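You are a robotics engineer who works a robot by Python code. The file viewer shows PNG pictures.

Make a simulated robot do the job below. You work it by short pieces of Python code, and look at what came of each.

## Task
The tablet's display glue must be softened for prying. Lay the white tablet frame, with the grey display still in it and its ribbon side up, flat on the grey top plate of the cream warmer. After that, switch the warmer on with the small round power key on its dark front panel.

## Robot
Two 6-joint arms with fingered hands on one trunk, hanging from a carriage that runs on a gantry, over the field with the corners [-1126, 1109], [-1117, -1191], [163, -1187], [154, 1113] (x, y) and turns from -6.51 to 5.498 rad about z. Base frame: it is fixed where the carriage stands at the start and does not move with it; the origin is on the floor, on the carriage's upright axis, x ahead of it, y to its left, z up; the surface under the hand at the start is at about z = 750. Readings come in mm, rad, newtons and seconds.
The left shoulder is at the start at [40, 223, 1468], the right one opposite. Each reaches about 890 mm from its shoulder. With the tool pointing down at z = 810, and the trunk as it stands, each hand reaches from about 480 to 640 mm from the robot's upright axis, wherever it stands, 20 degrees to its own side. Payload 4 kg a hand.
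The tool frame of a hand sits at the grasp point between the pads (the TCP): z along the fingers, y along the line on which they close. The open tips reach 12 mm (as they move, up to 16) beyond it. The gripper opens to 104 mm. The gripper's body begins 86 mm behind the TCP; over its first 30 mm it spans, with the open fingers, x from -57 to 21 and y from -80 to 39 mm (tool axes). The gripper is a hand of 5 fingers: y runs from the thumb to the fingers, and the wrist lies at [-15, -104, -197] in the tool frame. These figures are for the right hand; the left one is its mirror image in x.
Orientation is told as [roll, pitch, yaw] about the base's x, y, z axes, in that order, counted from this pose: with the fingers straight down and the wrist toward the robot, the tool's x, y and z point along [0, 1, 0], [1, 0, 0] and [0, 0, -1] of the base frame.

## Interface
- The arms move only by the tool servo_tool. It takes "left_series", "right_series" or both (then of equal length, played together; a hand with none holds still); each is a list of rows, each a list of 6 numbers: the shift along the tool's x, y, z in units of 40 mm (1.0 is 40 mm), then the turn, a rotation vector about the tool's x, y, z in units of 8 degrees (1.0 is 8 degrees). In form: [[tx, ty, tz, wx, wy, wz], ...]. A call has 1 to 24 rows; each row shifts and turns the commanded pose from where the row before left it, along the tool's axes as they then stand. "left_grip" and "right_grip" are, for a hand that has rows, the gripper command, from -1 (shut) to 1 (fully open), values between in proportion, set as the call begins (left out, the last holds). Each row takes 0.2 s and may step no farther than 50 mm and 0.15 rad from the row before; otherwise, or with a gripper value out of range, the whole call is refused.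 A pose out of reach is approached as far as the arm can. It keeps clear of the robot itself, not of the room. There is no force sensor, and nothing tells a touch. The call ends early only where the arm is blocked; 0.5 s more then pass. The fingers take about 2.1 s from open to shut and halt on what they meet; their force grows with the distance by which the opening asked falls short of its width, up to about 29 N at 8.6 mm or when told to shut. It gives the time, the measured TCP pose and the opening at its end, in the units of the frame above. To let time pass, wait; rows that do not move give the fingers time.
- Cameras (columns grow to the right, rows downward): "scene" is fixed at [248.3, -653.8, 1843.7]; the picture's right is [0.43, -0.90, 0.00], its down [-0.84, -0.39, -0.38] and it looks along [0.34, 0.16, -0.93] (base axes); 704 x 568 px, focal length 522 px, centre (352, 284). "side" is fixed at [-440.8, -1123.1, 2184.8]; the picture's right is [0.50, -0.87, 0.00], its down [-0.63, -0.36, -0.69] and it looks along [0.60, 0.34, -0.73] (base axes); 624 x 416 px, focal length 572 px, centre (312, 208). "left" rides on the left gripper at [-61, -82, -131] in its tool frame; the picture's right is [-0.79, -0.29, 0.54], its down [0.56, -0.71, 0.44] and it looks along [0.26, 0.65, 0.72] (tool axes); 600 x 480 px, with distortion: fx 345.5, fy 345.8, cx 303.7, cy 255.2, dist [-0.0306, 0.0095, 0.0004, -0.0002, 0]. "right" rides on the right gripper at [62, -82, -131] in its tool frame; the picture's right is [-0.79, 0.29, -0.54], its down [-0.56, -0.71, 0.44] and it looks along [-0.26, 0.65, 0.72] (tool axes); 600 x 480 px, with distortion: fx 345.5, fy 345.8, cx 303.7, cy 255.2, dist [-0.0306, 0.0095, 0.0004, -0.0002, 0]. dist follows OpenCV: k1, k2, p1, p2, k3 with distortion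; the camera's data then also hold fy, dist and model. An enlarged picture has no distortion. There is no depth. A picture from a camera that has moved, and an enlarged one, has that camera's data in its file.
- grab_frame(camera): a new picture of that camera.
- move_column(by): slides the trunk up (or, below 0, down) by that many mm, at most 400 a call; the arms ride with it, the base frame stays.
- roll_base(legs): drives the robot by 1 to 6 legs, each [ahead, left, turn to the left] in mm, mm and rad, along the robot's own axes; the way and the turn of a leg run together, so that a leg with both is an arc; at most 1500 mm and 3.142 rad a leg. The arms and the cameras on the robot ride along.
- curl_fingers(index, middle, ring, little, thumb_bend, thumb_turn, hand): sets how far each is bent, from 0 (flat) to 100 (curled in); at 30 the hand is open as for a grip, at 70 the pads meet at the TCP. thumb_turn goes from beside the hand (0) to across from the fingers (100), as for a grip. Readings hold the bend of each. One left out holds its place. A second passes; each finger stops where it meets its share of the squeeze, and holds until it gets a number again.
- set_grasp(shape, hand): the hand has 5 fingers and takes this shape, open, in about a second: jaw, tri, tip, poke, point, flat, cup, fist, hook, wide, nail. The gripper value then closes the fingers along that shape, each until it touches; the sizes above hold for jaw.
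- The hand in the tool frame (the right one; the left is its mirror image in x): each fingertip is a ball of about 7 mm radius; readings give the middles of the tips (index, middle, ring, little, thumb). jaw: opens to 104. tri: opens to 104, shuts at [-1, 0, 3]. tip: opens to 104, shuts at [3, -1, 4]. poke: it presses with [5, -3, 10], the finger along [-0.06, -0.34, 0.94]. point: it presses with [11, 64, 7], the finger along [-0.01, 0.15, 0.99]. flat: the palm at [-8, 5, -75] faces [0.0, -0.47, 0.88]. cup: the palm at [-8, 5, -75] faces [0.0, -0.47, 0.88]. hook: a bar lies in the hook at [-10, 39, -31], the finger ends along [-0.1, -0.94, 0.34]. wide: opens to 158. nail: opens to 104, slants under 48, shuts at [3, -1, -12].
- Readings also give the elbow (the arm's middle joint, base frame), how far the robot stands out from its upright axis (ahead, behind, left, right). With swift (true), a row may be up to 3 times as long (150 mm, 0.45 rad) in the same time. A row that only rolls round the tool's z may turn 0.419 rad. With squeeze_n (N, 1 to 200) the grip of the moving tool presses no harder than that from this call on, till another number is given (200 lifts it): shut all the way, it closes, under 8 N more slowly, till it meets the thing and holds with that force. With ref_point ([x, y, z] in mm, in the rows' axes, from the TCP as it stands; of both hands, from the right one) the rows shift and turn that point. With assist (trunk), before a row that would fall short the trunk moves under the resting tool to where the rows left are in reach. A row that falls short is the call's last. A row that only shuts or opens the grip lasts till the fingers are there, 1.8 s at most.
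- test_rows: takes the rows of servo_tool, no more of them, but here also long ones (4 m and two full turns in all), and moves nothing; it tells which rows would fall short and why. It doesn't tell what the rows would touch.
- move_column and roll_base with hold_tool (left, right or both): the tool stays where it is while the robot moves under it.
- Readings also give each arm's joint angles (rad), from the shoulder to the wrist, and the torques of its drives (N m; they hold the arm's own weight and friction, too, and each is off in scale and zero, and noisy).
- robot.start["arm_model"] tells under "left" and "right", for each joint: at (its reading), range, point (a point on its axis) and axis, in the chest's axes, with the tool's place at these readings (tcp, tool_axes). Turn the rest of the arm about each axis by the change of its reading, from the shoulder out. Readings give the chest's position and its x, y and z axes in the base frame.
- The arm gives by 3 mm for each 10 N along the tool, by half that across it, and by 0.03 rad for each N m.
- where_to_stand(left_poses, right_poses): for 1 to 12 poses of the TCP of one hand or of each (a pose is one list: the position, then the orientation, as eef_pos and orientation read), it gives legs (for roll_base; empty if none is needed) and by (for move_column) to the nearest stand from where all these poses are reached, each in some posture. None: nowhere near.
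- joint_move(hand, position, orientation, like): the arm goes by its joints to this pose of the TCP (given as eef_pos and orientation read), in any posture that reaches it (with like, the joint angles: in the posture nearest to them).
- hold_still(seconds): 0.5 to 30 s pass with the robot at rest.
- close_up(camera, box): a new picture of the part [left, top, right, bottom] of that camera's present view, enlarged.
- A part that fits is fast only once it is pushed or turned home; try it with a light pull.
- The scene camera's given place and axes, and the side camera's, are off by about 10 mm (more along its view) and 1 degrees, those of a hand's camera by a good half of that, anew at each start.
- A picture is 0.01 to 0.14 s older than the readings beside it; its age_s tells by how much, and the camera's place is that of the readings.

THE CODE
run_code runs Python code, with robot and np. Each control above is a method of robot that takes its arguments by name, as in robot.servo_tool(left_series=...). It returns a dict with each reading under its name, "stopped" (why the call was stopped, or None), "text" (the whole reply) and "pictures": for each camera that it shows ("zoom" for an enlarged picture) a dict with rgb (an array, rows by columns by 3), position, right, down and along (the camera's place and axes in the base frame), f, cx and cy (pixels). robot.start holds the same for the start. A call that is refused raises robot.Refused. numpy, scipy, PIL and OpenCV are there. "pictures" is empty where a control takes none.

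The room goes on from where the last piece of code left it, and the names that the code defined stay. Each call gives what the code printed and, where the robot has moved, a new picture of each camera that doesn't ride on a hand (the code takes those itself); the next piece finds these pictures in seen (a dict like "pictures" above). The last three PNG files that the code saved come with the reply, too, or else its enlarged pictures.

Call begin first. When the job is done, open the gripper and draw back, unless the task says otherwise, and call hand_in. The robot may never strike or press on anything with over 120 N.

Request:
begin()

```text
The code runs in /workdir/runs/start0.
time: 0.0
left_eef_pos: [618.1, -68.7, 896.3]
left_orientation: [0.001, 0.001, 0.0]
left_gripper_width: 103.7
left_shape: jaw
left_bend: [30.0, 30.0, 30.0, 30.0, 30.0, 98.0]
left_fingertips: [[-11.0, 57.5, 2.8], [10.1, 58.9, 3.9], [30.8, 59.6, -0.1], [55.0, 54.9, -18.2], [0.4, -58.7, 1.9]]
left_joint angles: [0.787, -0.356, 0.0, 0.344, 2.482, 0.597, -2.519]
left_joint torques: [17.73, -6.41, -0.56, 7.83, 0.54, -0.46, 0.01]
left_elbow: [291.3, 101.0, 1260.1]
right_eef_pos: [389.7, -414.2, 964.1]
right_orientation: [0.0, 0.001, 0.0]
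right_gripper_width: 103.6
right_shape: jaw
right_bend: [30.0, 30.0, 30.0, 30.0, 30.0, 98.0]
right_fingertips: [[10.8, 58.5, 2.3], [-9.5, 59.1, 4.2], [-30.8, 59.5, 0.6], [-54.5, 54.3, -17.7], [0.2, -59.7, 2.6]]
right_joint angles: [-0.363, 0.599, 0.0, 1.944, 0.396, -0.894, 0.267]
right_joint torques: [4.17, 8.41, 0.19, 6.59, -0.97, 0.76, 0.01]
right_elbow: [-34.6, -419.4, 1191.6]
trunk travel left (down, up): [-641.0, 159.0]
robot x, y, heading: [1.4, -0.3, -0.002]
stands out: [694.0, 94.0, 294.0, 490.0]
chest position: [-0.0, -0.9, 1468.2]
chest axes: [[1.0, 0.0, 0.0], [0.0, 1.0, 0.0], [0.0, 0.0, 1.0]]
at 0 s; pictures: scene, side
```

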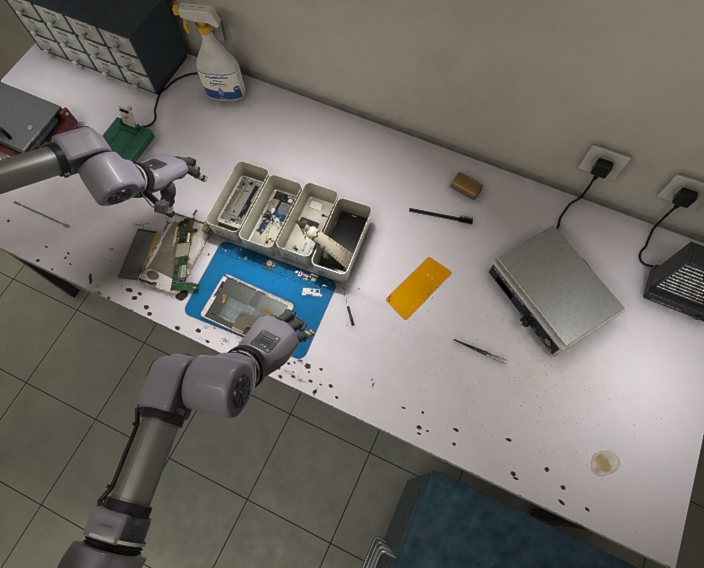

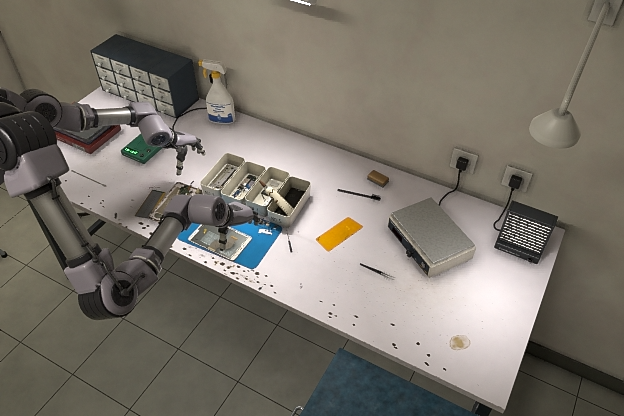

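```python
from PIL import Image
import json
def sv(p,name):
    Image.fromarray(p['rgb']).save(name)
r=robot.close_up(camera='scene',box=[170,220,350,370]); a=r['pictures']['zoom']; sv(a,'a.png')
r=robot.close_up(camera='scene',box=[470,210,650,370]); b=r['pictures']['zoom']; sv(b,'b.png')
r=robot.grab_frame(camera='right'); print(r['pictures'].keys()); sv(r['pictures']['right'],'c.png')
print({k:v for k,v in a.items() if k!='rgb'})
print(robot.start.keys())
print(robot.start['arm_model'])
```

```text
dict_keys(['right'])
{'position': array([ 248.3, -653.8, 1843.7]), 'right': array([ 0.4256, -0.9049,  0.    ]), 'down': array([-0.8373, -0.3938, -0.3792]), 'along': array([ 0.3432,  0.1614, -0.9253]), 'f': 1977.1, 'cx': 700.4, 'cy': 242.3, 'age_s': 0.032}
dict_keys(['stopped', 'text', 'time', 'left_eef_pos', 'left_orientation', 'left_gripper_width', 'left_shape', 'left_bend', 'left_fingertips', 'left_joint angles', 'left_joint torques', 'left_elbow', 'right_eef_pos', 'right_orientation', 'right_gripper_width', 'right_shape', 'right_bend', 'right_fingertips', 'right_joint angles', 'right_joint torques', 'right_elbow', 'trunk travel left (down, up)', 'robot x, y, heading', 'stands out', 'chest position', 'chest axes', 'pictures', 'arm_model'])
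{'left': {'at': [0.78627, -0.35587, 0.0, 0.34331, 2.48168, 0.5962, -2.51921], 'range': [[-1.15192, 2.96706], [-0.40143, 2.56563], [0.0, 0.0], [0.03491, 2.51327], [-2.86234, 2.86234], [-2.00713, 2.00713], [-3.00197, 3.00197]], 'point': [[40.0, 152.4, 0.0], [40.0, 223.0, 0.0], [108.5, 187.0, -68.3], [289.7, 103.1, -206.5], [361.6, 67.1, -271.5], [513.6, -52.6, -374.4], [546.7, -52.6, -418.3]], 'axis': [[0.0, -1.0, 0.0], [0.7065, 0.0, 0.7077], [0.0, 0.0, 0.0], [-0.2465, -0.9374, 0.2461], [-0.8625, 0.328, 0.3854], [0.4657, 0.8125, 0.3507], [-0.6025, 0.0008, 0.7981]], 'slides': [False, False, False, False, False, False, False], 'tcp': [618.2, -67.8, -571.5], 'tool_axes': [[0.0005, 1.0, -0.0007], [1.0, -0.0005, 0.0008], [0.0008, -0.0007, -1.0]]}, 'right': {'at': [-0.36233, 0.59795, 0.0, 1.94517, 0.39567, -0.89431, 0.26686], 'range': [[-1.15192, 2.96706], [-0.40143, 2.56563], [0.0, 0.0], [0.03491, 2.51327], [-2.86234, 2.86234], [-2.00713, 2.00713], [-3.00197, 3.00197]], 'point': [[40.0, -152.3, 0.0], [40.0, -223.0, 0.0], [9.7, -281.1, -79.8], [-32.5, -416.7, -276.7], [66.2, -412.2, -307.1], [284.7, -429.3, -307.1], [317.7, -429.3, -351.0]], 'axis': [[0.0, -1.0, 0.0], [-0.935, 0.0, 0.3545], [0.0, 0.0, 0.0], [0.1996, -0.8265, 0.5263], [0.9774, 0.2058, -0.0474], [0.2108, -0.9646, 0.1585], [0.6017, 0.0002, -0.7987]], 'slides': [False, False, False, False, False, False, False], 'tcp': [389.1, -414.3, -504.3], 'tool_axes': [[-0.0002, 1.0, 0.0001], [1.0, 0.0002, -0.0001], [-0.0001, 0.0001, -1.0]]}}
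at 0 s; pictures: a.png, b.png, c.png
```

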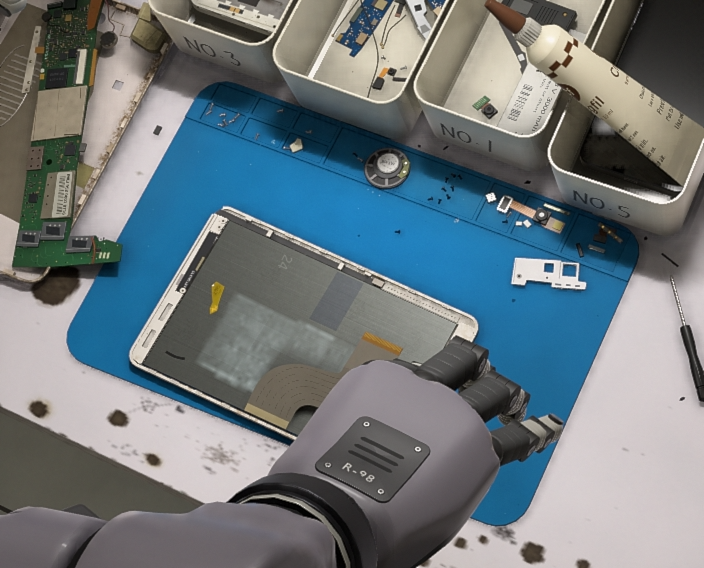

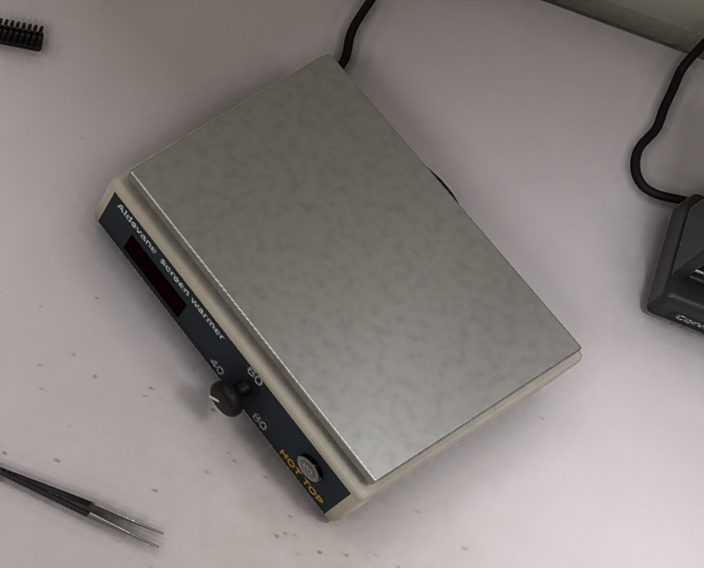

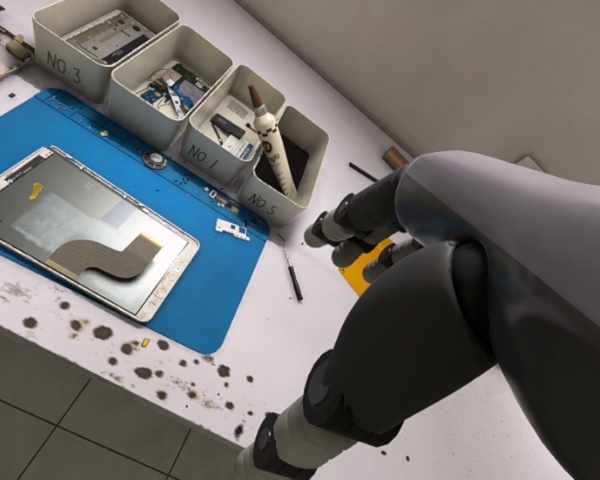

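```python
import cv2
from scipy.spatial.transform import Rotation as Rot
np.set_printoptions(precision=3,suppress=True,linewidth=150)
c0=r['pictures']['right']
print({k:v for k,v in c0.items() if k!='rgb'})
def ray(p,u,v):
    if p.get('dist') is not None and np.any(np.array(p['dist'])!=0):
        K=np.array([[p['f'],0,p['cx']],[0,p.get('fy',p['f']),p['cy']],[0,0,1]])
        x,y=cv2.undistortPoints(np.array([[[u,v]]],float),K,np.array(p['dist'],float))[0,0]
    else:
        x=(u-p['cx'])/p['f']; y=(v-p['cy'])/p.get('fy',p['f'])
    d=np.array(p['right'])*x+np.array(p['down'])*y+np.array(p['along'])
    return np.array(p['position'],float),d/np.linalg.norm(d)
def onz(p,u,v,z):
    o,d=ray(p,u,v); return o+d*(z-o[2])/d[2]
def proj(p,X):
    X=np.array(X,float)-np.array(p['position'])
    x=X@np.array(p['right']);y=X@np.array(p['down']);z=X@np.array(p['along'])
    x/=z;y/=z
    if p.get('dist') is not None:
        k1,k2,p1,p2,k3=p['dist'];r2=x*x+y*y
        g=1+k1*r2+k2*r2*r2+k3*r2**3
        x,y=x*g+2*p1*x*y+p2*(r2+2*x*x), y*g+p1*(r2+2*y*y)+2*p2*x*y
    return np.array([p['cx']+p['f']*x,p['cy']+p.get('fy',p['f'])*y])
def tri(obs):
    A=np.zeros((3,3));B=np.zeros(3);rs=[]
    for p,u,v in obs:
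        o,d=ray(p,u,v);M=np.eye(3)-np.outer(d,d);A+=M;B+=M@o;rs.append((o,M))
    X=np.linalg.solve(A,B)
    return X,[round(float(np.linalg.norm(M@(X-o))),1) for o,M in rs]
r=robot.close_up(camera='side',box=[165,195,295,285]); a2=r['pictures']['zoom']; sv(a2,'a.png')
r=robot.close_up(camera='side',box=[370,185,500,285]); b2=r['pictures']['zoom']; sv(b2,'b.png')
r=robot.close_up(camera='right',box=[0,110,260,370]); c2=r['pictures']['zoom']; sv(c2,'c.png')
for nm,(u,v) in dict(TL=(222,207),BL=(129,362),TR=(481,318)).items(): print(nm,onz(a,u,v,757))
for nm,(u,v) in dict(TL=(52,146),TR=(201,241),BR=(143,324)).items(): print(nm,onz(c0,u,v,757))
```

```text
{'position': array([ 307.6, -351.7, 1095.1]), 'right': array([ 0.288, -0.789,  0.542]), 'down': array([-0.706, -0.558, -0.436]), 'along': array([ 0.646, -0.257, -0.718]), 'f': 345.5, 'cx': 303.7, 'cy': 255.2, 'fy': 345.8, 'dist': array([-0.031,  0.009,  0.   , -0.   ,  0.   ]), 'model': 'radial', 'age_s': 0.027}
TL [ 550.184 -195.484  757.   ]
BL [ 442.552 -196.453  757.   ]
TR [ 553.458 -368.499  757.   ]
TL [ 535.339 -177.163  757.   ]
TR [ 538.887 -351.41   757.   ]
BR [ 425.647 -351.547  757.   ]
at 0 s; pictures: a.png, b.png, c.png
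```

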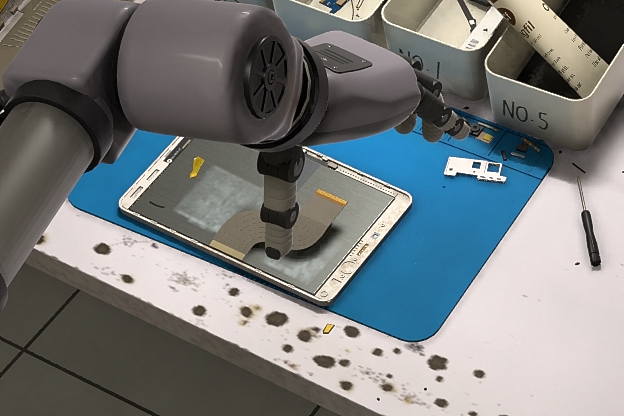

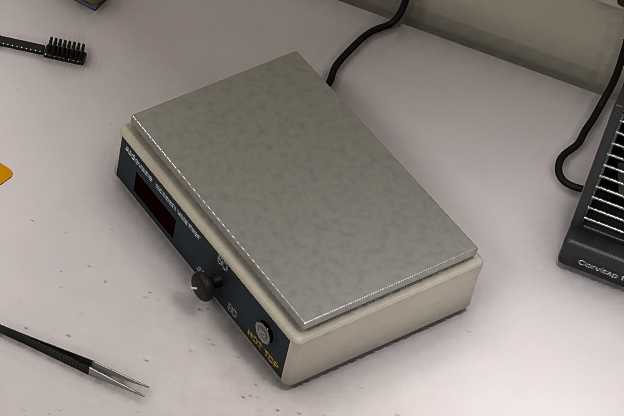

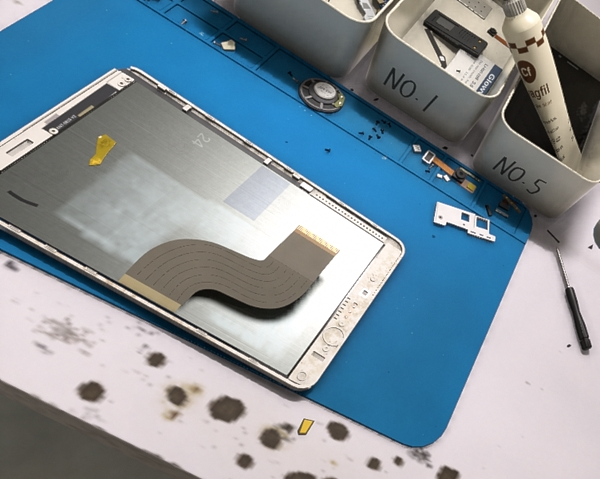

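```python
R0=np.array([[0,1,0],[1,0,0],[0,0,-1.]])
def o2R(o): return Rot.from_euler('xyz',o).as_matrix()@R0
def R2o(R): return Rot.from_matrix(R@R0.T).as_euler('xyz')
S=dict(robot.start)
def upd(r):
    for k,v in r.items():
        if k!='pictures': S[k]=v
    return r
def pose(h): return np.array(S[h+'_eef_pos'],float),o2R(S[h+'_orientation'])
def mkrows(p,R,p1,R1,step=25,astep=0.1,n=None):
    rv=Rot.from_matrix(R.T@R1).as_rotvec()
    if n is None: n=max(1,int(np.ceil(max(np.linalg.norm(p1-p)/step,np.linalg.norm(rv)/astep))))
    rows=[];Rc=R.copy()
    for i in range(n):
        d=Rc.T@((p1-p)/n)
        rows.append(list(map(float,np.r_[d/40,np.degrees(rv/n)/8])))
        Rc=Rc@Rot.from_rotvec(rv/n).as_matrix()
    return rows
def show(h='right'):
    print(h,'t',S['time'],'pos',S[h+'_eef_pos'],'ori',S[h+'_orientation'],'w',S[h+'_gripper_width'],'stopped',S.get('stopped'))
def go(h,p1,o1=None,step=25,astep=0.1,test=False,**kw):
    p,R=pose(h);p1=np.array(p1,float)
    R1=R if o1 is None else (np.array(o1) if np.ndim(o1)==2 else o2R(o1))
    rows=mkrows(p,R,p1,R1,step,astep)
    if test:
        rows=mkrows(p,R,p1,R1,n=min(24,len(rows)))
        t=robot.test_rows(**{h+'_series':rows}); print(t['text']); return t
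    for i in range(0,len(rows),24):
        r=upd(robot.servo_tool(**{h+'_series':rows[i:i+24]},**kw))
        if r['stopped']: print('STOP',r['stopped']);break
    show(h); return r
def grab(c): 
    r=upd(robot.grab_frame(camera=c)); return r['pictures'][c]
def zoom(c,box): 
    r=upd(robot.close_up(camera=c,box=[float(x) for x in box])); return r['pictures']['zoom']
print('TR',tri([(a,481,318),(a2,413,196),(c2,406,245)]))
print('BL',tri([(a,129,362),(a2,118,205)]))
print('BR',tri([(a2,325,304),(c2,306,391)]))
print('spk',tri([(a,387,166),(c2,322,94)]))
print('spot',tri([(a,118,418),(a2,199,311)]))
for nm,pb,pb2 in [('FL',(131,173),(132,115)),('BL',(330,55),(297,51)),('BR',(581,348),(478,249)),('FR',(373,480),(304,324)),('key',(307,468),(262,332)),('knob',(222,400),(200,288))]:
    print(nm,tri([(b,*pb),(b2,*pb2)]))
sc=robot.start['pictures']['scene']
print('edge',onz(sc,0,246,750),onz(sc,400,436,750),onz(sc,640,553,750))
print('edge',onz(c0,0,325,750),onz(c0,230,446,750))
l0=grab('left'); sv(l0,'a.png')
```

```text
TR (array([ 548.364, -349.584,  731.999]), [17.3, 21.4, 4.7])
BL (array([ 444.41 , -154.53 ,  699.643]), [18.9, 18.9])
BR (array([ 420.448, -349.133,  748.112]), [10.5, 10.5])
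spk (array([ 631.643, -249.496,  715.553]), [7.4, 7.4])
spot (array([ 442.107, -163.35 ,  595.632]), [21.1, 21.1])
FL (array([ 804.651, -726.229,  816.357]), [14.3, 14.3])
BL (array([ 930.168, -812.312,  822.467]), [13.6, 13.6])
BR (array([  812.788, -1005.002,   811.078]), [13.0, 13.0])
FR (array([ 686.465, -918.137,  803.719]), [13.5, 13.5])
key (array([ 691.241, -888.897,  769.861]), [14.0, 14.0])
knob (array([ 713.464, -830.652,  762.281]), [14.5, 14.5])
edge [391.091 321.046 750.   ] [ 394.623 -692.282  750.   ] [  391.341 -1181.443   750.   ]
edge [ 372.492 -262.399  750.   ] [ 368.794 -479.177  750.   ]
at 0 s; pictures: a.png
```

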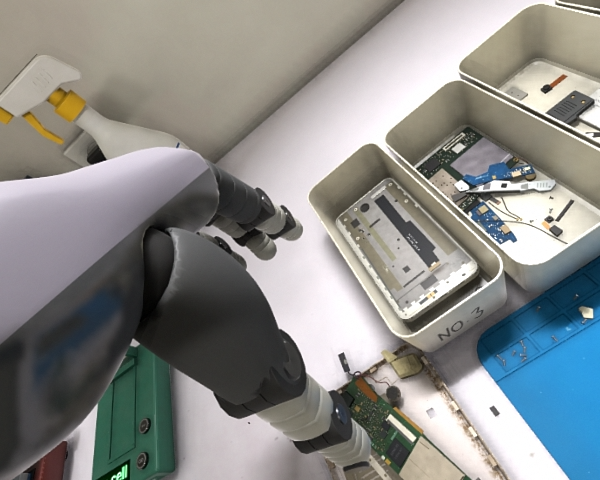

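```python
go('left',[600,-60,980],test=True)
go('left',[420,250,1000],test=True)
go('right',[380,-330,930],test=True)
go('right',[330,-330,900],[0,0,0],test=True)
go('right',[380,-300,880],[0,-0.5,0],test=True)
```

```text
left hand would fall short: row 1, 2, 3, 4 (row 1: joint 3 at its end (1 is at the shoulder); short by 13.0 mm and 0.0 rad; the last pose is in reach with the trunk moved by 100.0 mm; with assist the robot looks for a place from which the rows are in reach)
left fingertips at the last pose, as now bent (base frame): [[658.0, -70.0, 977.0], [659.0, -49.0, 976.0], [659.0, -28.0, 980.0], [655.0, -4.0, 998.0], [541.0, -59.0, 978.0]]
left hand would fall short: row 1, 2, 3, 4, 5, 6, 7, 8, 9, 10, 11, 12, 13, 14, 15, 16 (row 1: the arm would meet the robot's body; short by 24.0 mm and 0.0 rad; another posture of the arm reaches the last pose; with assist the robot looks for a place from which the rows are in reach)
left fingertips at the last pose, as now bent (base frame): [[478.0, 240.0, 996.0], [479.0, 261.0, 995.0], [479.0, 282.0, 999.0], [475.0, 306.0, 1017.0], [361.0, 251.0, 997.0]]
every row is in reach
right fingertips at the last pose, as now bent (base frame): [[437.0, -319.0, 927.0], [438.0, -340.0, 926.0], [438.0, -361.0, 930.0], [434.0, -385.0, 948.0], [320.0, -330.0, 928.0]]
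every row is in reach
right fingertips at the last pose, as now bent (base frame): [[388.0, -319.0, 897.0], [389.0, -340.0, 896.0], [389.0, -361.0, 900.0], [385.0, -385.0, 918.0], [271.0, -330.0, 898.0]]
every row is in reach
right fingertips at the last pose, as now bent (base frame): [[432.0, -289.0, 905.0], [433.0, -310.0, 905.0], [431.0, -331.0, 908.0], [419.0, -355.0, 922.0], [329.0, -300.0, 850.0]]
at 0 s; pictures: scene, side
```

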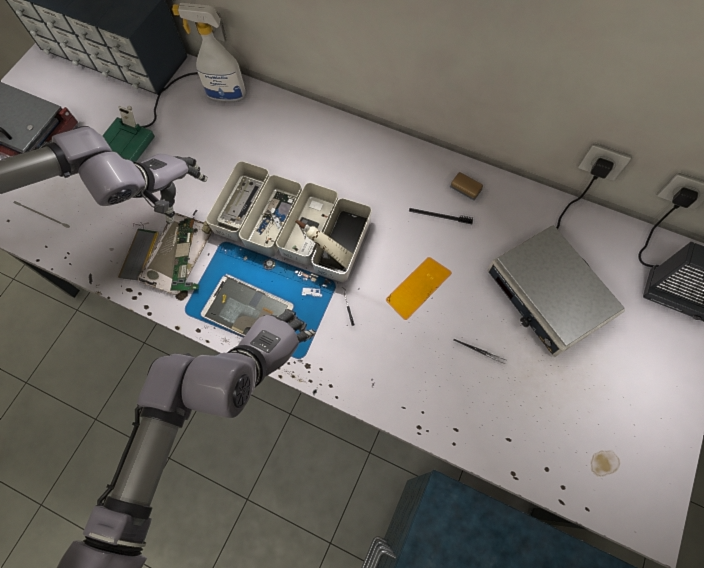

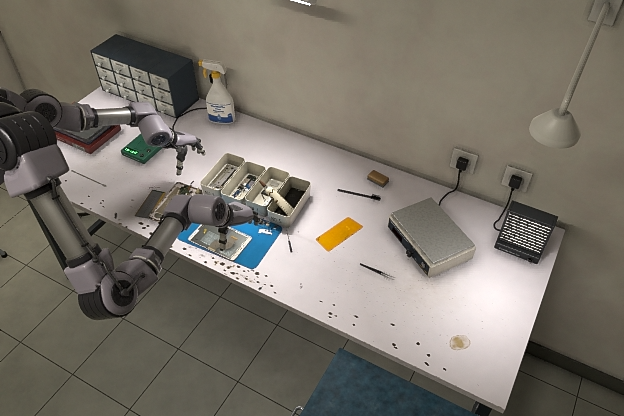

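```python
r=upd(robot.move_column(by=150)); show('left')
r=upd(robot.roll_base(legs=[[-120,0,0]])); show('left'); print(S['robot x, y, heading'])
try:
    r=upd(robot.joint_move(hand='left',position=[250,400,1130],orientation=[0,0,0],like=[-0.363,0.599,0,1.944,-0.396,-0.894,-0.267]))
    print(r['text'])
except robot.Refused as e: print(e)
```

```text
left t 2.4 pos [617.6, -67.7, 1046.4] ori [0.001, 0.0, 0.0] w 103.7 stopped None
left t 3.8 pos [497.7, -67.3, 1047.2] ori [0.001, 0.0, 0.001] w 103.7 stopped None
[-119.6, 2.3, -0.0]
time: 7.4
left_eef_pos: [248.3, 400.0, 1129.3]
left_orientation: [-0.001, 0.001, -0.002]
left_gripper_width: 103.8
left_shape: jaw
left_bend: [30.0, 30.0, 30.0, 30.0, 30.0, 98.0]
left_fingertips: [[-11.0, 57.5, 2.8], [10.1, 58.9, 3.9], [30.8, 59.6, -0.1], [55.0, 54.9, -18.2], [0.4, -58.7, 1.9]]
left_joint angles: [-0.436, 0.618, 0.0, 2.046, 0.354, -0.911, 0.337]
left_joint torques: [3.84, 7.45, -0.19, 7.47, -1.02, 0.83, 0.07]
left_elbow: [-172.2, 422.1, 1349.1]
right_eef_pos: [269.2, -413.6, 1113.6]
right_orientation: [0.0, 0.001, 0.001]
right_gripper_width: 103.7
right_shape: jaw
right_bend: [30.0, 30.0, 30.0, 30.0, 30.0, 98.0]
right_fingertips: [[10.8, 58.5, 2.3], [-9.5, 59.1, 4.2], [-30.8, 59.5, 0.6], [-54.5, 54.3, -17.7], [0.2, -59.7, 2.6]]
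right_joint angles: [-0.363, 0.595, 0.0, 1.943, 0.394, -0.892, 0.264]
right_joint torques: [4.56, 7.71, -0.01, 6.89, -1.0, 0.74, -0.07]
right_elbow: [-150.8, -414.4, 1342.6]
trunk travel left (down, up): [-792.0, 8.0]
robot x, y, heading: [-120.0, 2.3, -0.0]
stands out: [465.0, 115.0, 497.0, 489.0]
chest position: [-120.2, 0.4, 1619.8]
chest axes: [[1.0, 0.0017, 0.0], [-0.0017, 1.0, 0.0], [0.0, 0.0, 1.0]]
at 7 s; pictures: scene, side
```

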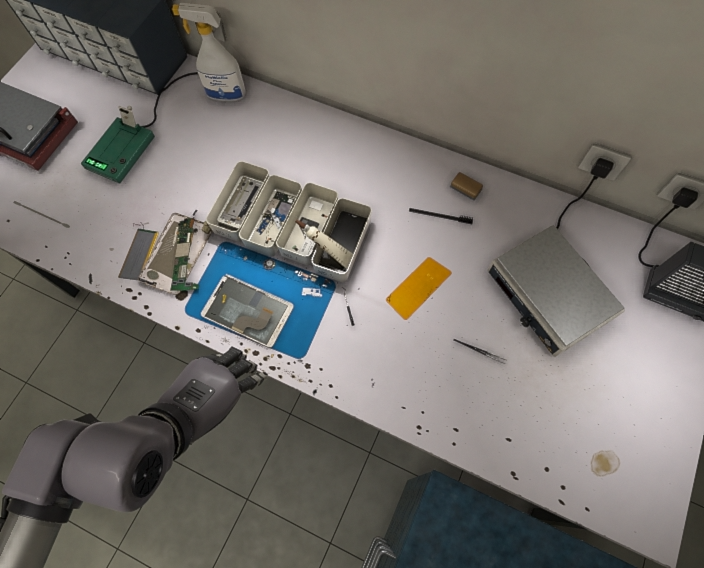

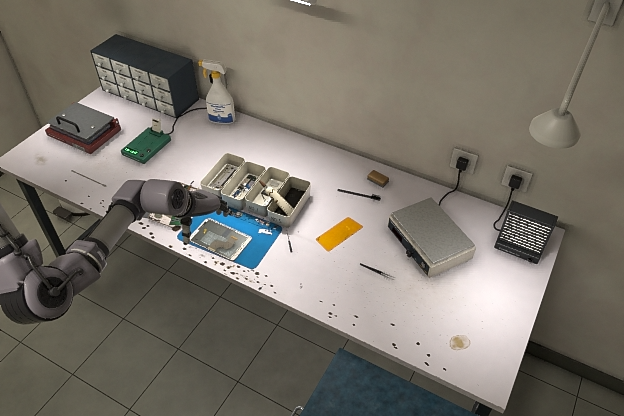

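```python
ref_t=zoom('scene',[175,235,345,365]); ref_t2=zoom('side',[170,200,290,280])
ref_scene=grab('scene'); ref_side=grab('side')
r=upd(robot.move_column(by=-170))
r=upd(robot.roll_base(legs=[[80,0,0]])); show()
views=[]
def view():
    p=grab('right'); p['tp'],p['tR']=pose('right'); views.append(p); return p
def zview(box):
    p=zoom('right',box); p['tp'],p['tR']=pose('right'); return p
go('right',[400,-380,900],[0,0,0]); sv(view(),'a.png')
go('right',[300,-380,830],[0,0,0]); sv(view(),'b.png')
sv(ref_t,'c.png')
```

```text
right t 11.4 pos [353.1, -412.4, 944.0] ori [0.0, 0.001, 0.001] w 103.7 stopped None
right t 12.4 pos [398.5, -380.4, 901.9] ori [0.0, 0.003, 0.001] w 103.7 stopped None
right t 13.8 pos [300.7, -381.3, 827.2] ori [0.0, -0.001, 0.001] w 103.7 stopped None
at 14 s; pictures: scene, side, a.png, b.png, c.png
```

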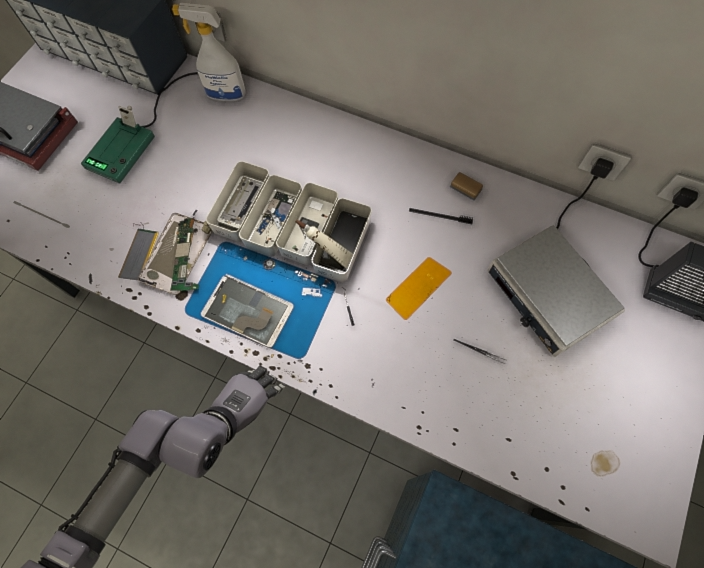

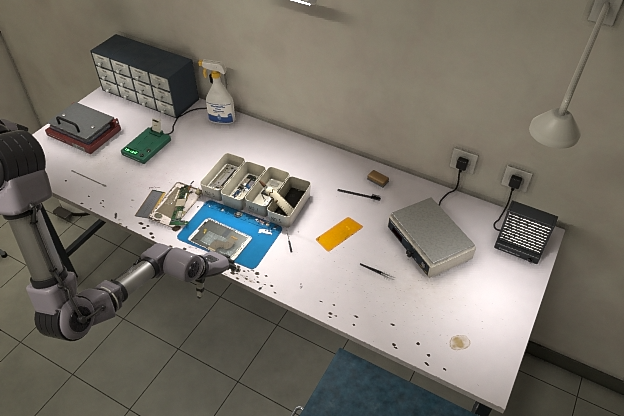

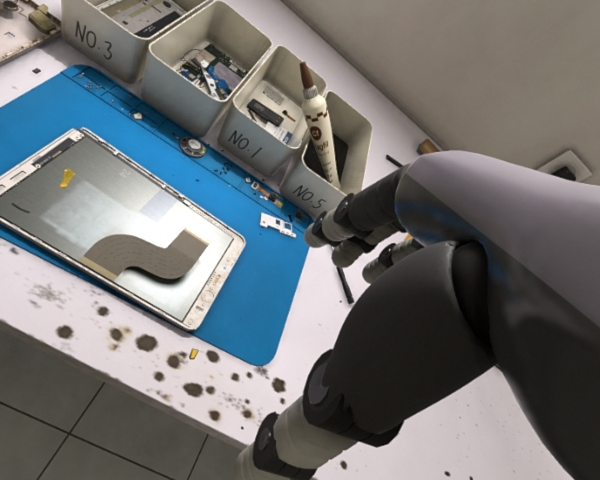

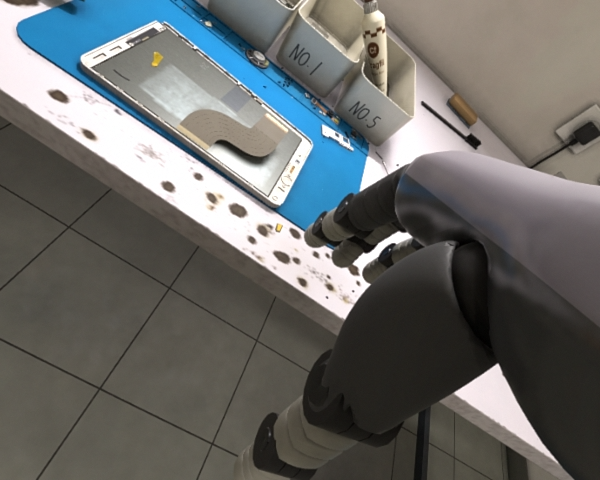

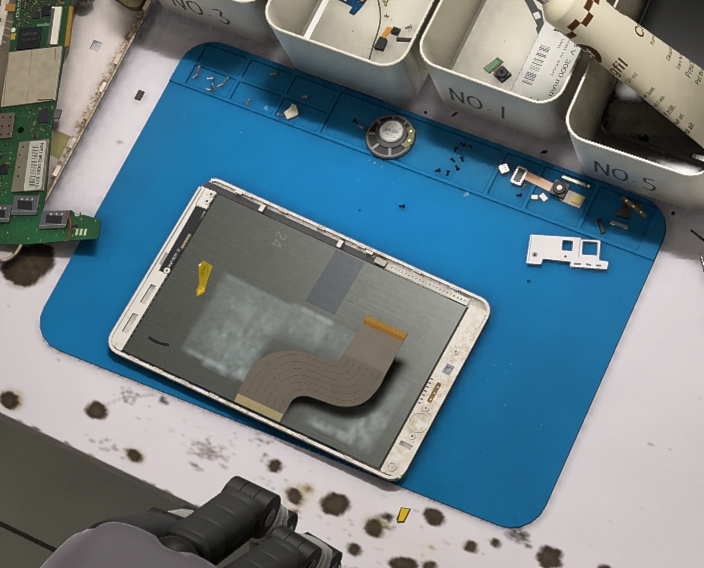

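```python
z1=zview([60,0,330,220]); sv(z1,'a.png')
r=upd(robot.roll_base(legs=[[-100,0,0]])); show()
go('right',[280,-340,760],[0,-0.55,0],test=True)
```

```text
right t 15.2 pos [199.9, -382.2, 826.4] ori [0.0, 0.001, 0.0] w 103.7 stopped None
right hand would fall short: row 5, 6 (row 5: the arm can't take that pose from this posture; short by 6.0 mm and 0.035 rad; another posture of the arm reaches the last pose; with assist the robot looks for a place from which the rows are in reach)
right fingertips at the last pose, as now bent (base frame): [[332.0, -329.0, 788.0], [334.0, -350.0, 788.0], [331.0, -371.0, 792.0], [319.0, -395.0, 805.0], [232.0, -340.0, 728.0]]
at 15 s; pictures: scene, side, a.png
```

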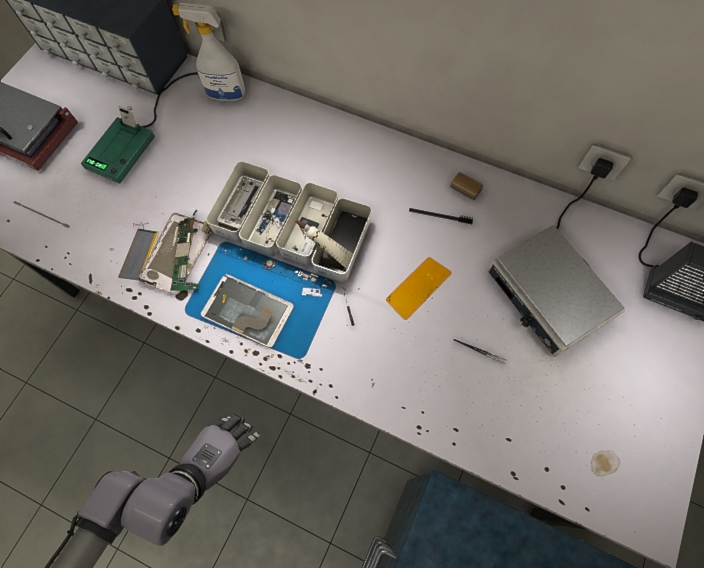

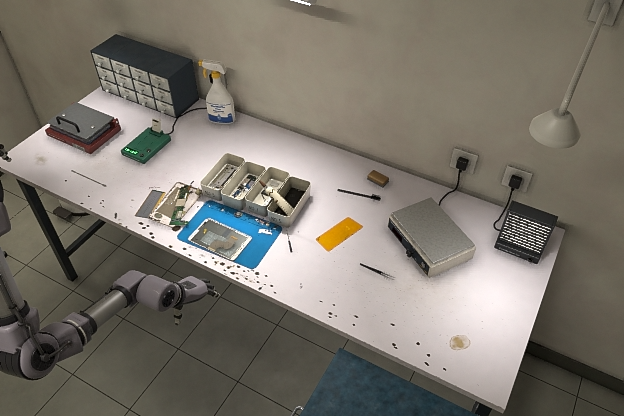

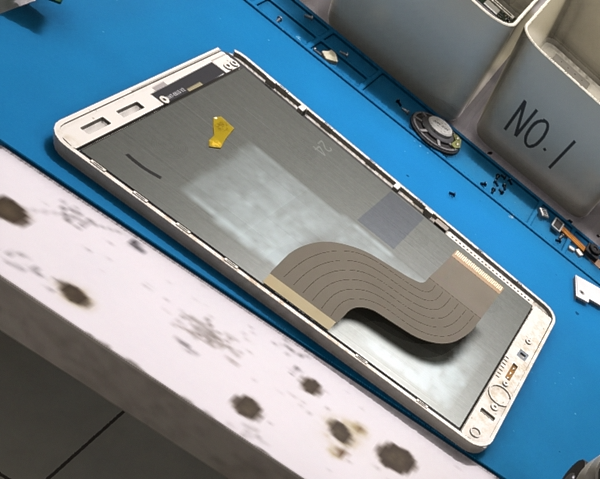

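```python
r=upd(robot.move_column(by=-80)); show()
go('right',[270,-340,760],[0,-0.5,0],test=True)
go('right',[270,-340,760],[0,-0.5,0])
p=view(); sv(p,'a.png')
q=[proj(p,X) for X in ([425,-177,757],[425,-352,757],[538,-177,757],[538,-352,757])]
q=np.array(q);print(q)
z2=zview([q[:,0].min()-15,q[:,1].min()-15,q[:,0].max()+15,q[:,1].max()+15]); sv(z2,'b.png')
```

```text
right t 16.7 pos [201.2, -381.1, 747.4] ori [0.0, 0.001, 0.0] w 103.7 stopped None
every row is in reach
right fingertips at the last pose, as now bent (base frame): [[322.0, -329.0, 785.0], [323.0, -350.0, 784.0], [322.0, -371.0, 788.0], [309.0, -395.0, 802.0], [219.0, -340.0, 729.0]]
right t 18.4 pos [267.6, -339.8, 758.3] ori [-0.004, -0.501, 0.001] w 103.7 stopped None
[[136.638  98.858]
 [313.273 229.873]
 [182.705  99.142]
 [310.408 197.316]]
at 18 s; pictures: scene, side, a.png, b.png
```

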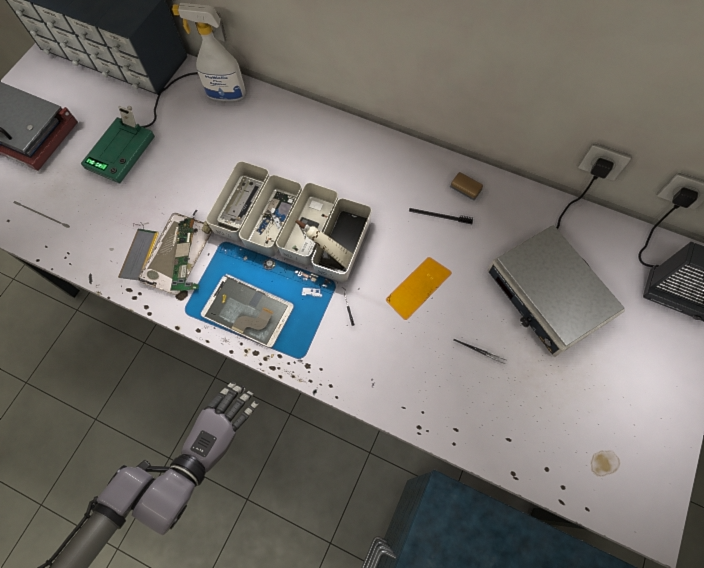

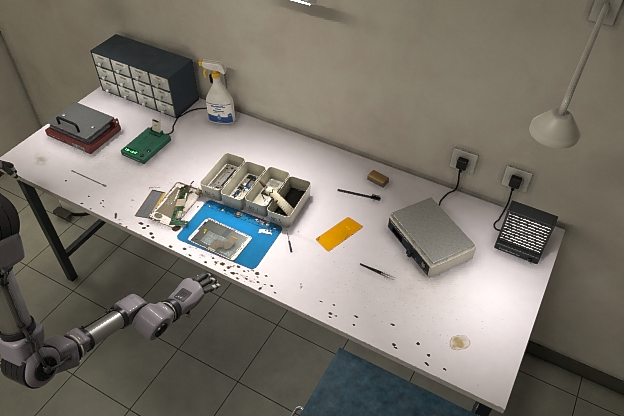

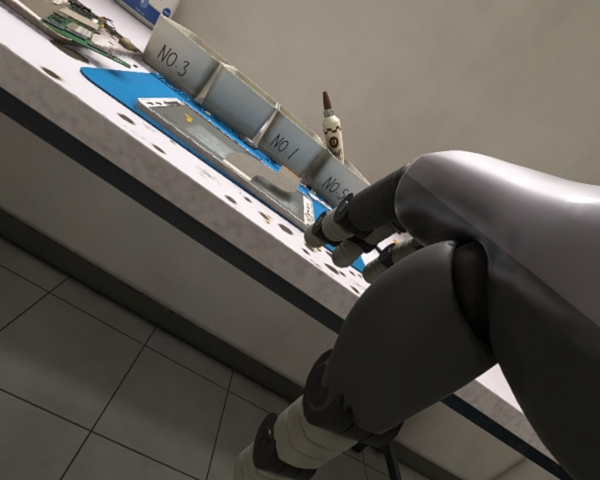

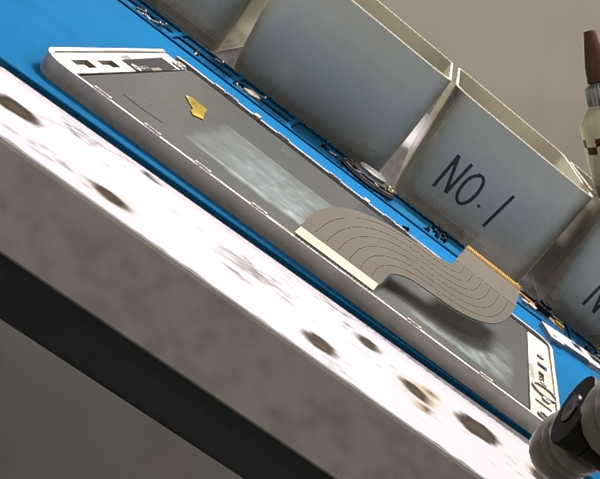

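```python
go('right',[250,-340,800],[0,0,0])
r=upd(robot.move_column(by=110))
r=upd(robot.roll_base(legs=[[100,0,0]])); show()
for P,O in [([470,-340,900],[0,0.3,0]),([480,-330,900],[0,0.3,0.6]),([480,-330,900],[0,0.2,-0.5])]:
    go('right',P,O,test=True)
```

```text
right t 20.7 pos [251.3, -341.8, 800.8] ori [0.0, 0.001, 0.005] w 103.7 stopped None
right t 24.0 pos [353.2, -341.1, 911.8] ori [0.0, 0.001, 0.005] w 103.7 stopped None
every row is in reach
right fingertips at the last pose, as now bent (base frame): [[524.0, -329.0, 880.0], [524.0, -350.0, 879.0], [525.0, -371.0, 882.0], [527.0, -395.0, 901.0], [412.0, -340.0, 915.0]]
every row is in reach
right fingertips at the last pose, as now bent (base frame): [[518.0, -290.0, 880.0], [530.0, -307.0, 879.0], [543.0, -324.0, 882.0], [558.0, -343.0, 901.0], [432.0, -362.0, 915.0]]
every row is in reach
right fingertips at the last pose, as now bent (base frame): [[534.0, -348.0, 885.0], [524.0, -366.0, 884.0], [515.0, -385.0, 888.0], [503.0, -406.0, 907.0], [428.0, -302.0, 910.0]]
at 24 s; pictures: scene, side
```

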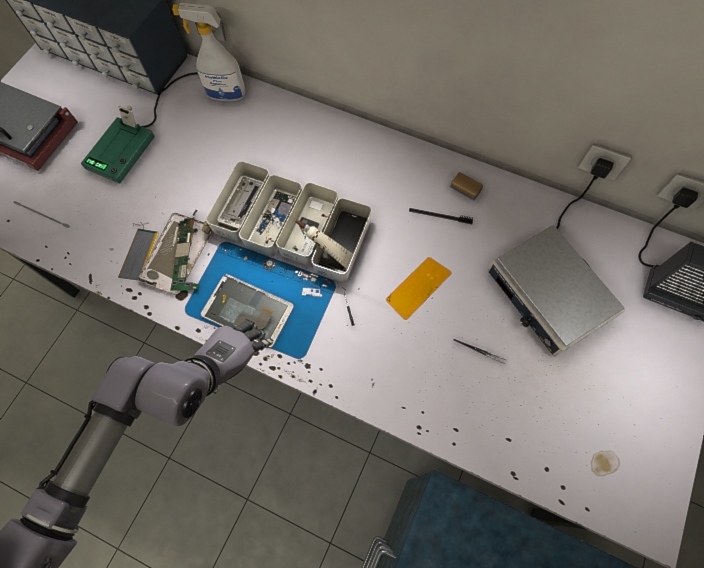

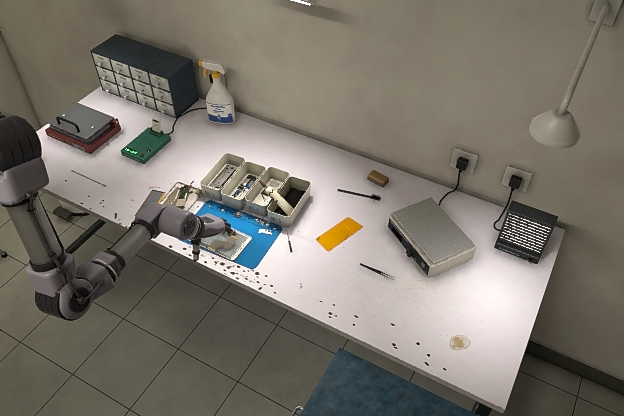

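```python
ims=[]
for P,O in [([470,-340,900],[0,0.3,0]),([480,-380,900],[0,0.3,0.6]),([460,-270,890],[0,0.25,-0.5]),([450,-330,860],[0.3,0.1,0]),([440,-300,850],[-0.3,0.2,0.0]),([420,-330,830],[0,0.1,0.0])]:
    go('right',P,O); upd(robot.hold_still(seconds=0.6)); ims.append(view()['rgb'])
Image.fromarray(np.vstack([np.hstack(ims[:3]),np.hstack(ims[3:])])).save('a.png')
```

```text
right t 25.5 pos [469.2, -339.2, 902.0] ori [0.001, 0.301, -0.001] w 103.7 stopped None
right t 28.3 pos [480.4, -381.1, 898.3] ori [0.001, 0.299, 0.603] w 103.7 stopped None
right t 31.8 pos [460.7, -270.4, 889.8] ori [-0.002, 0.243, -0.503] w 103.7 stopped None
right t 34.0 pos [449.0, -331.4, 859.5] ori [0.301, 0.108, -0.004] w 103.7 stopped None
right t 36.4 pos [438.9, -299.3, 849.7] ori [-0.302, 0.195, 0.0] w 103.7 stopped None
right t 38.1 pos [421.8, -330.4, 831.7] ori [0.003, 0.101, 0.001] w 103.7 stopped None
at 39 s; pictures: scene, side, a.png
```

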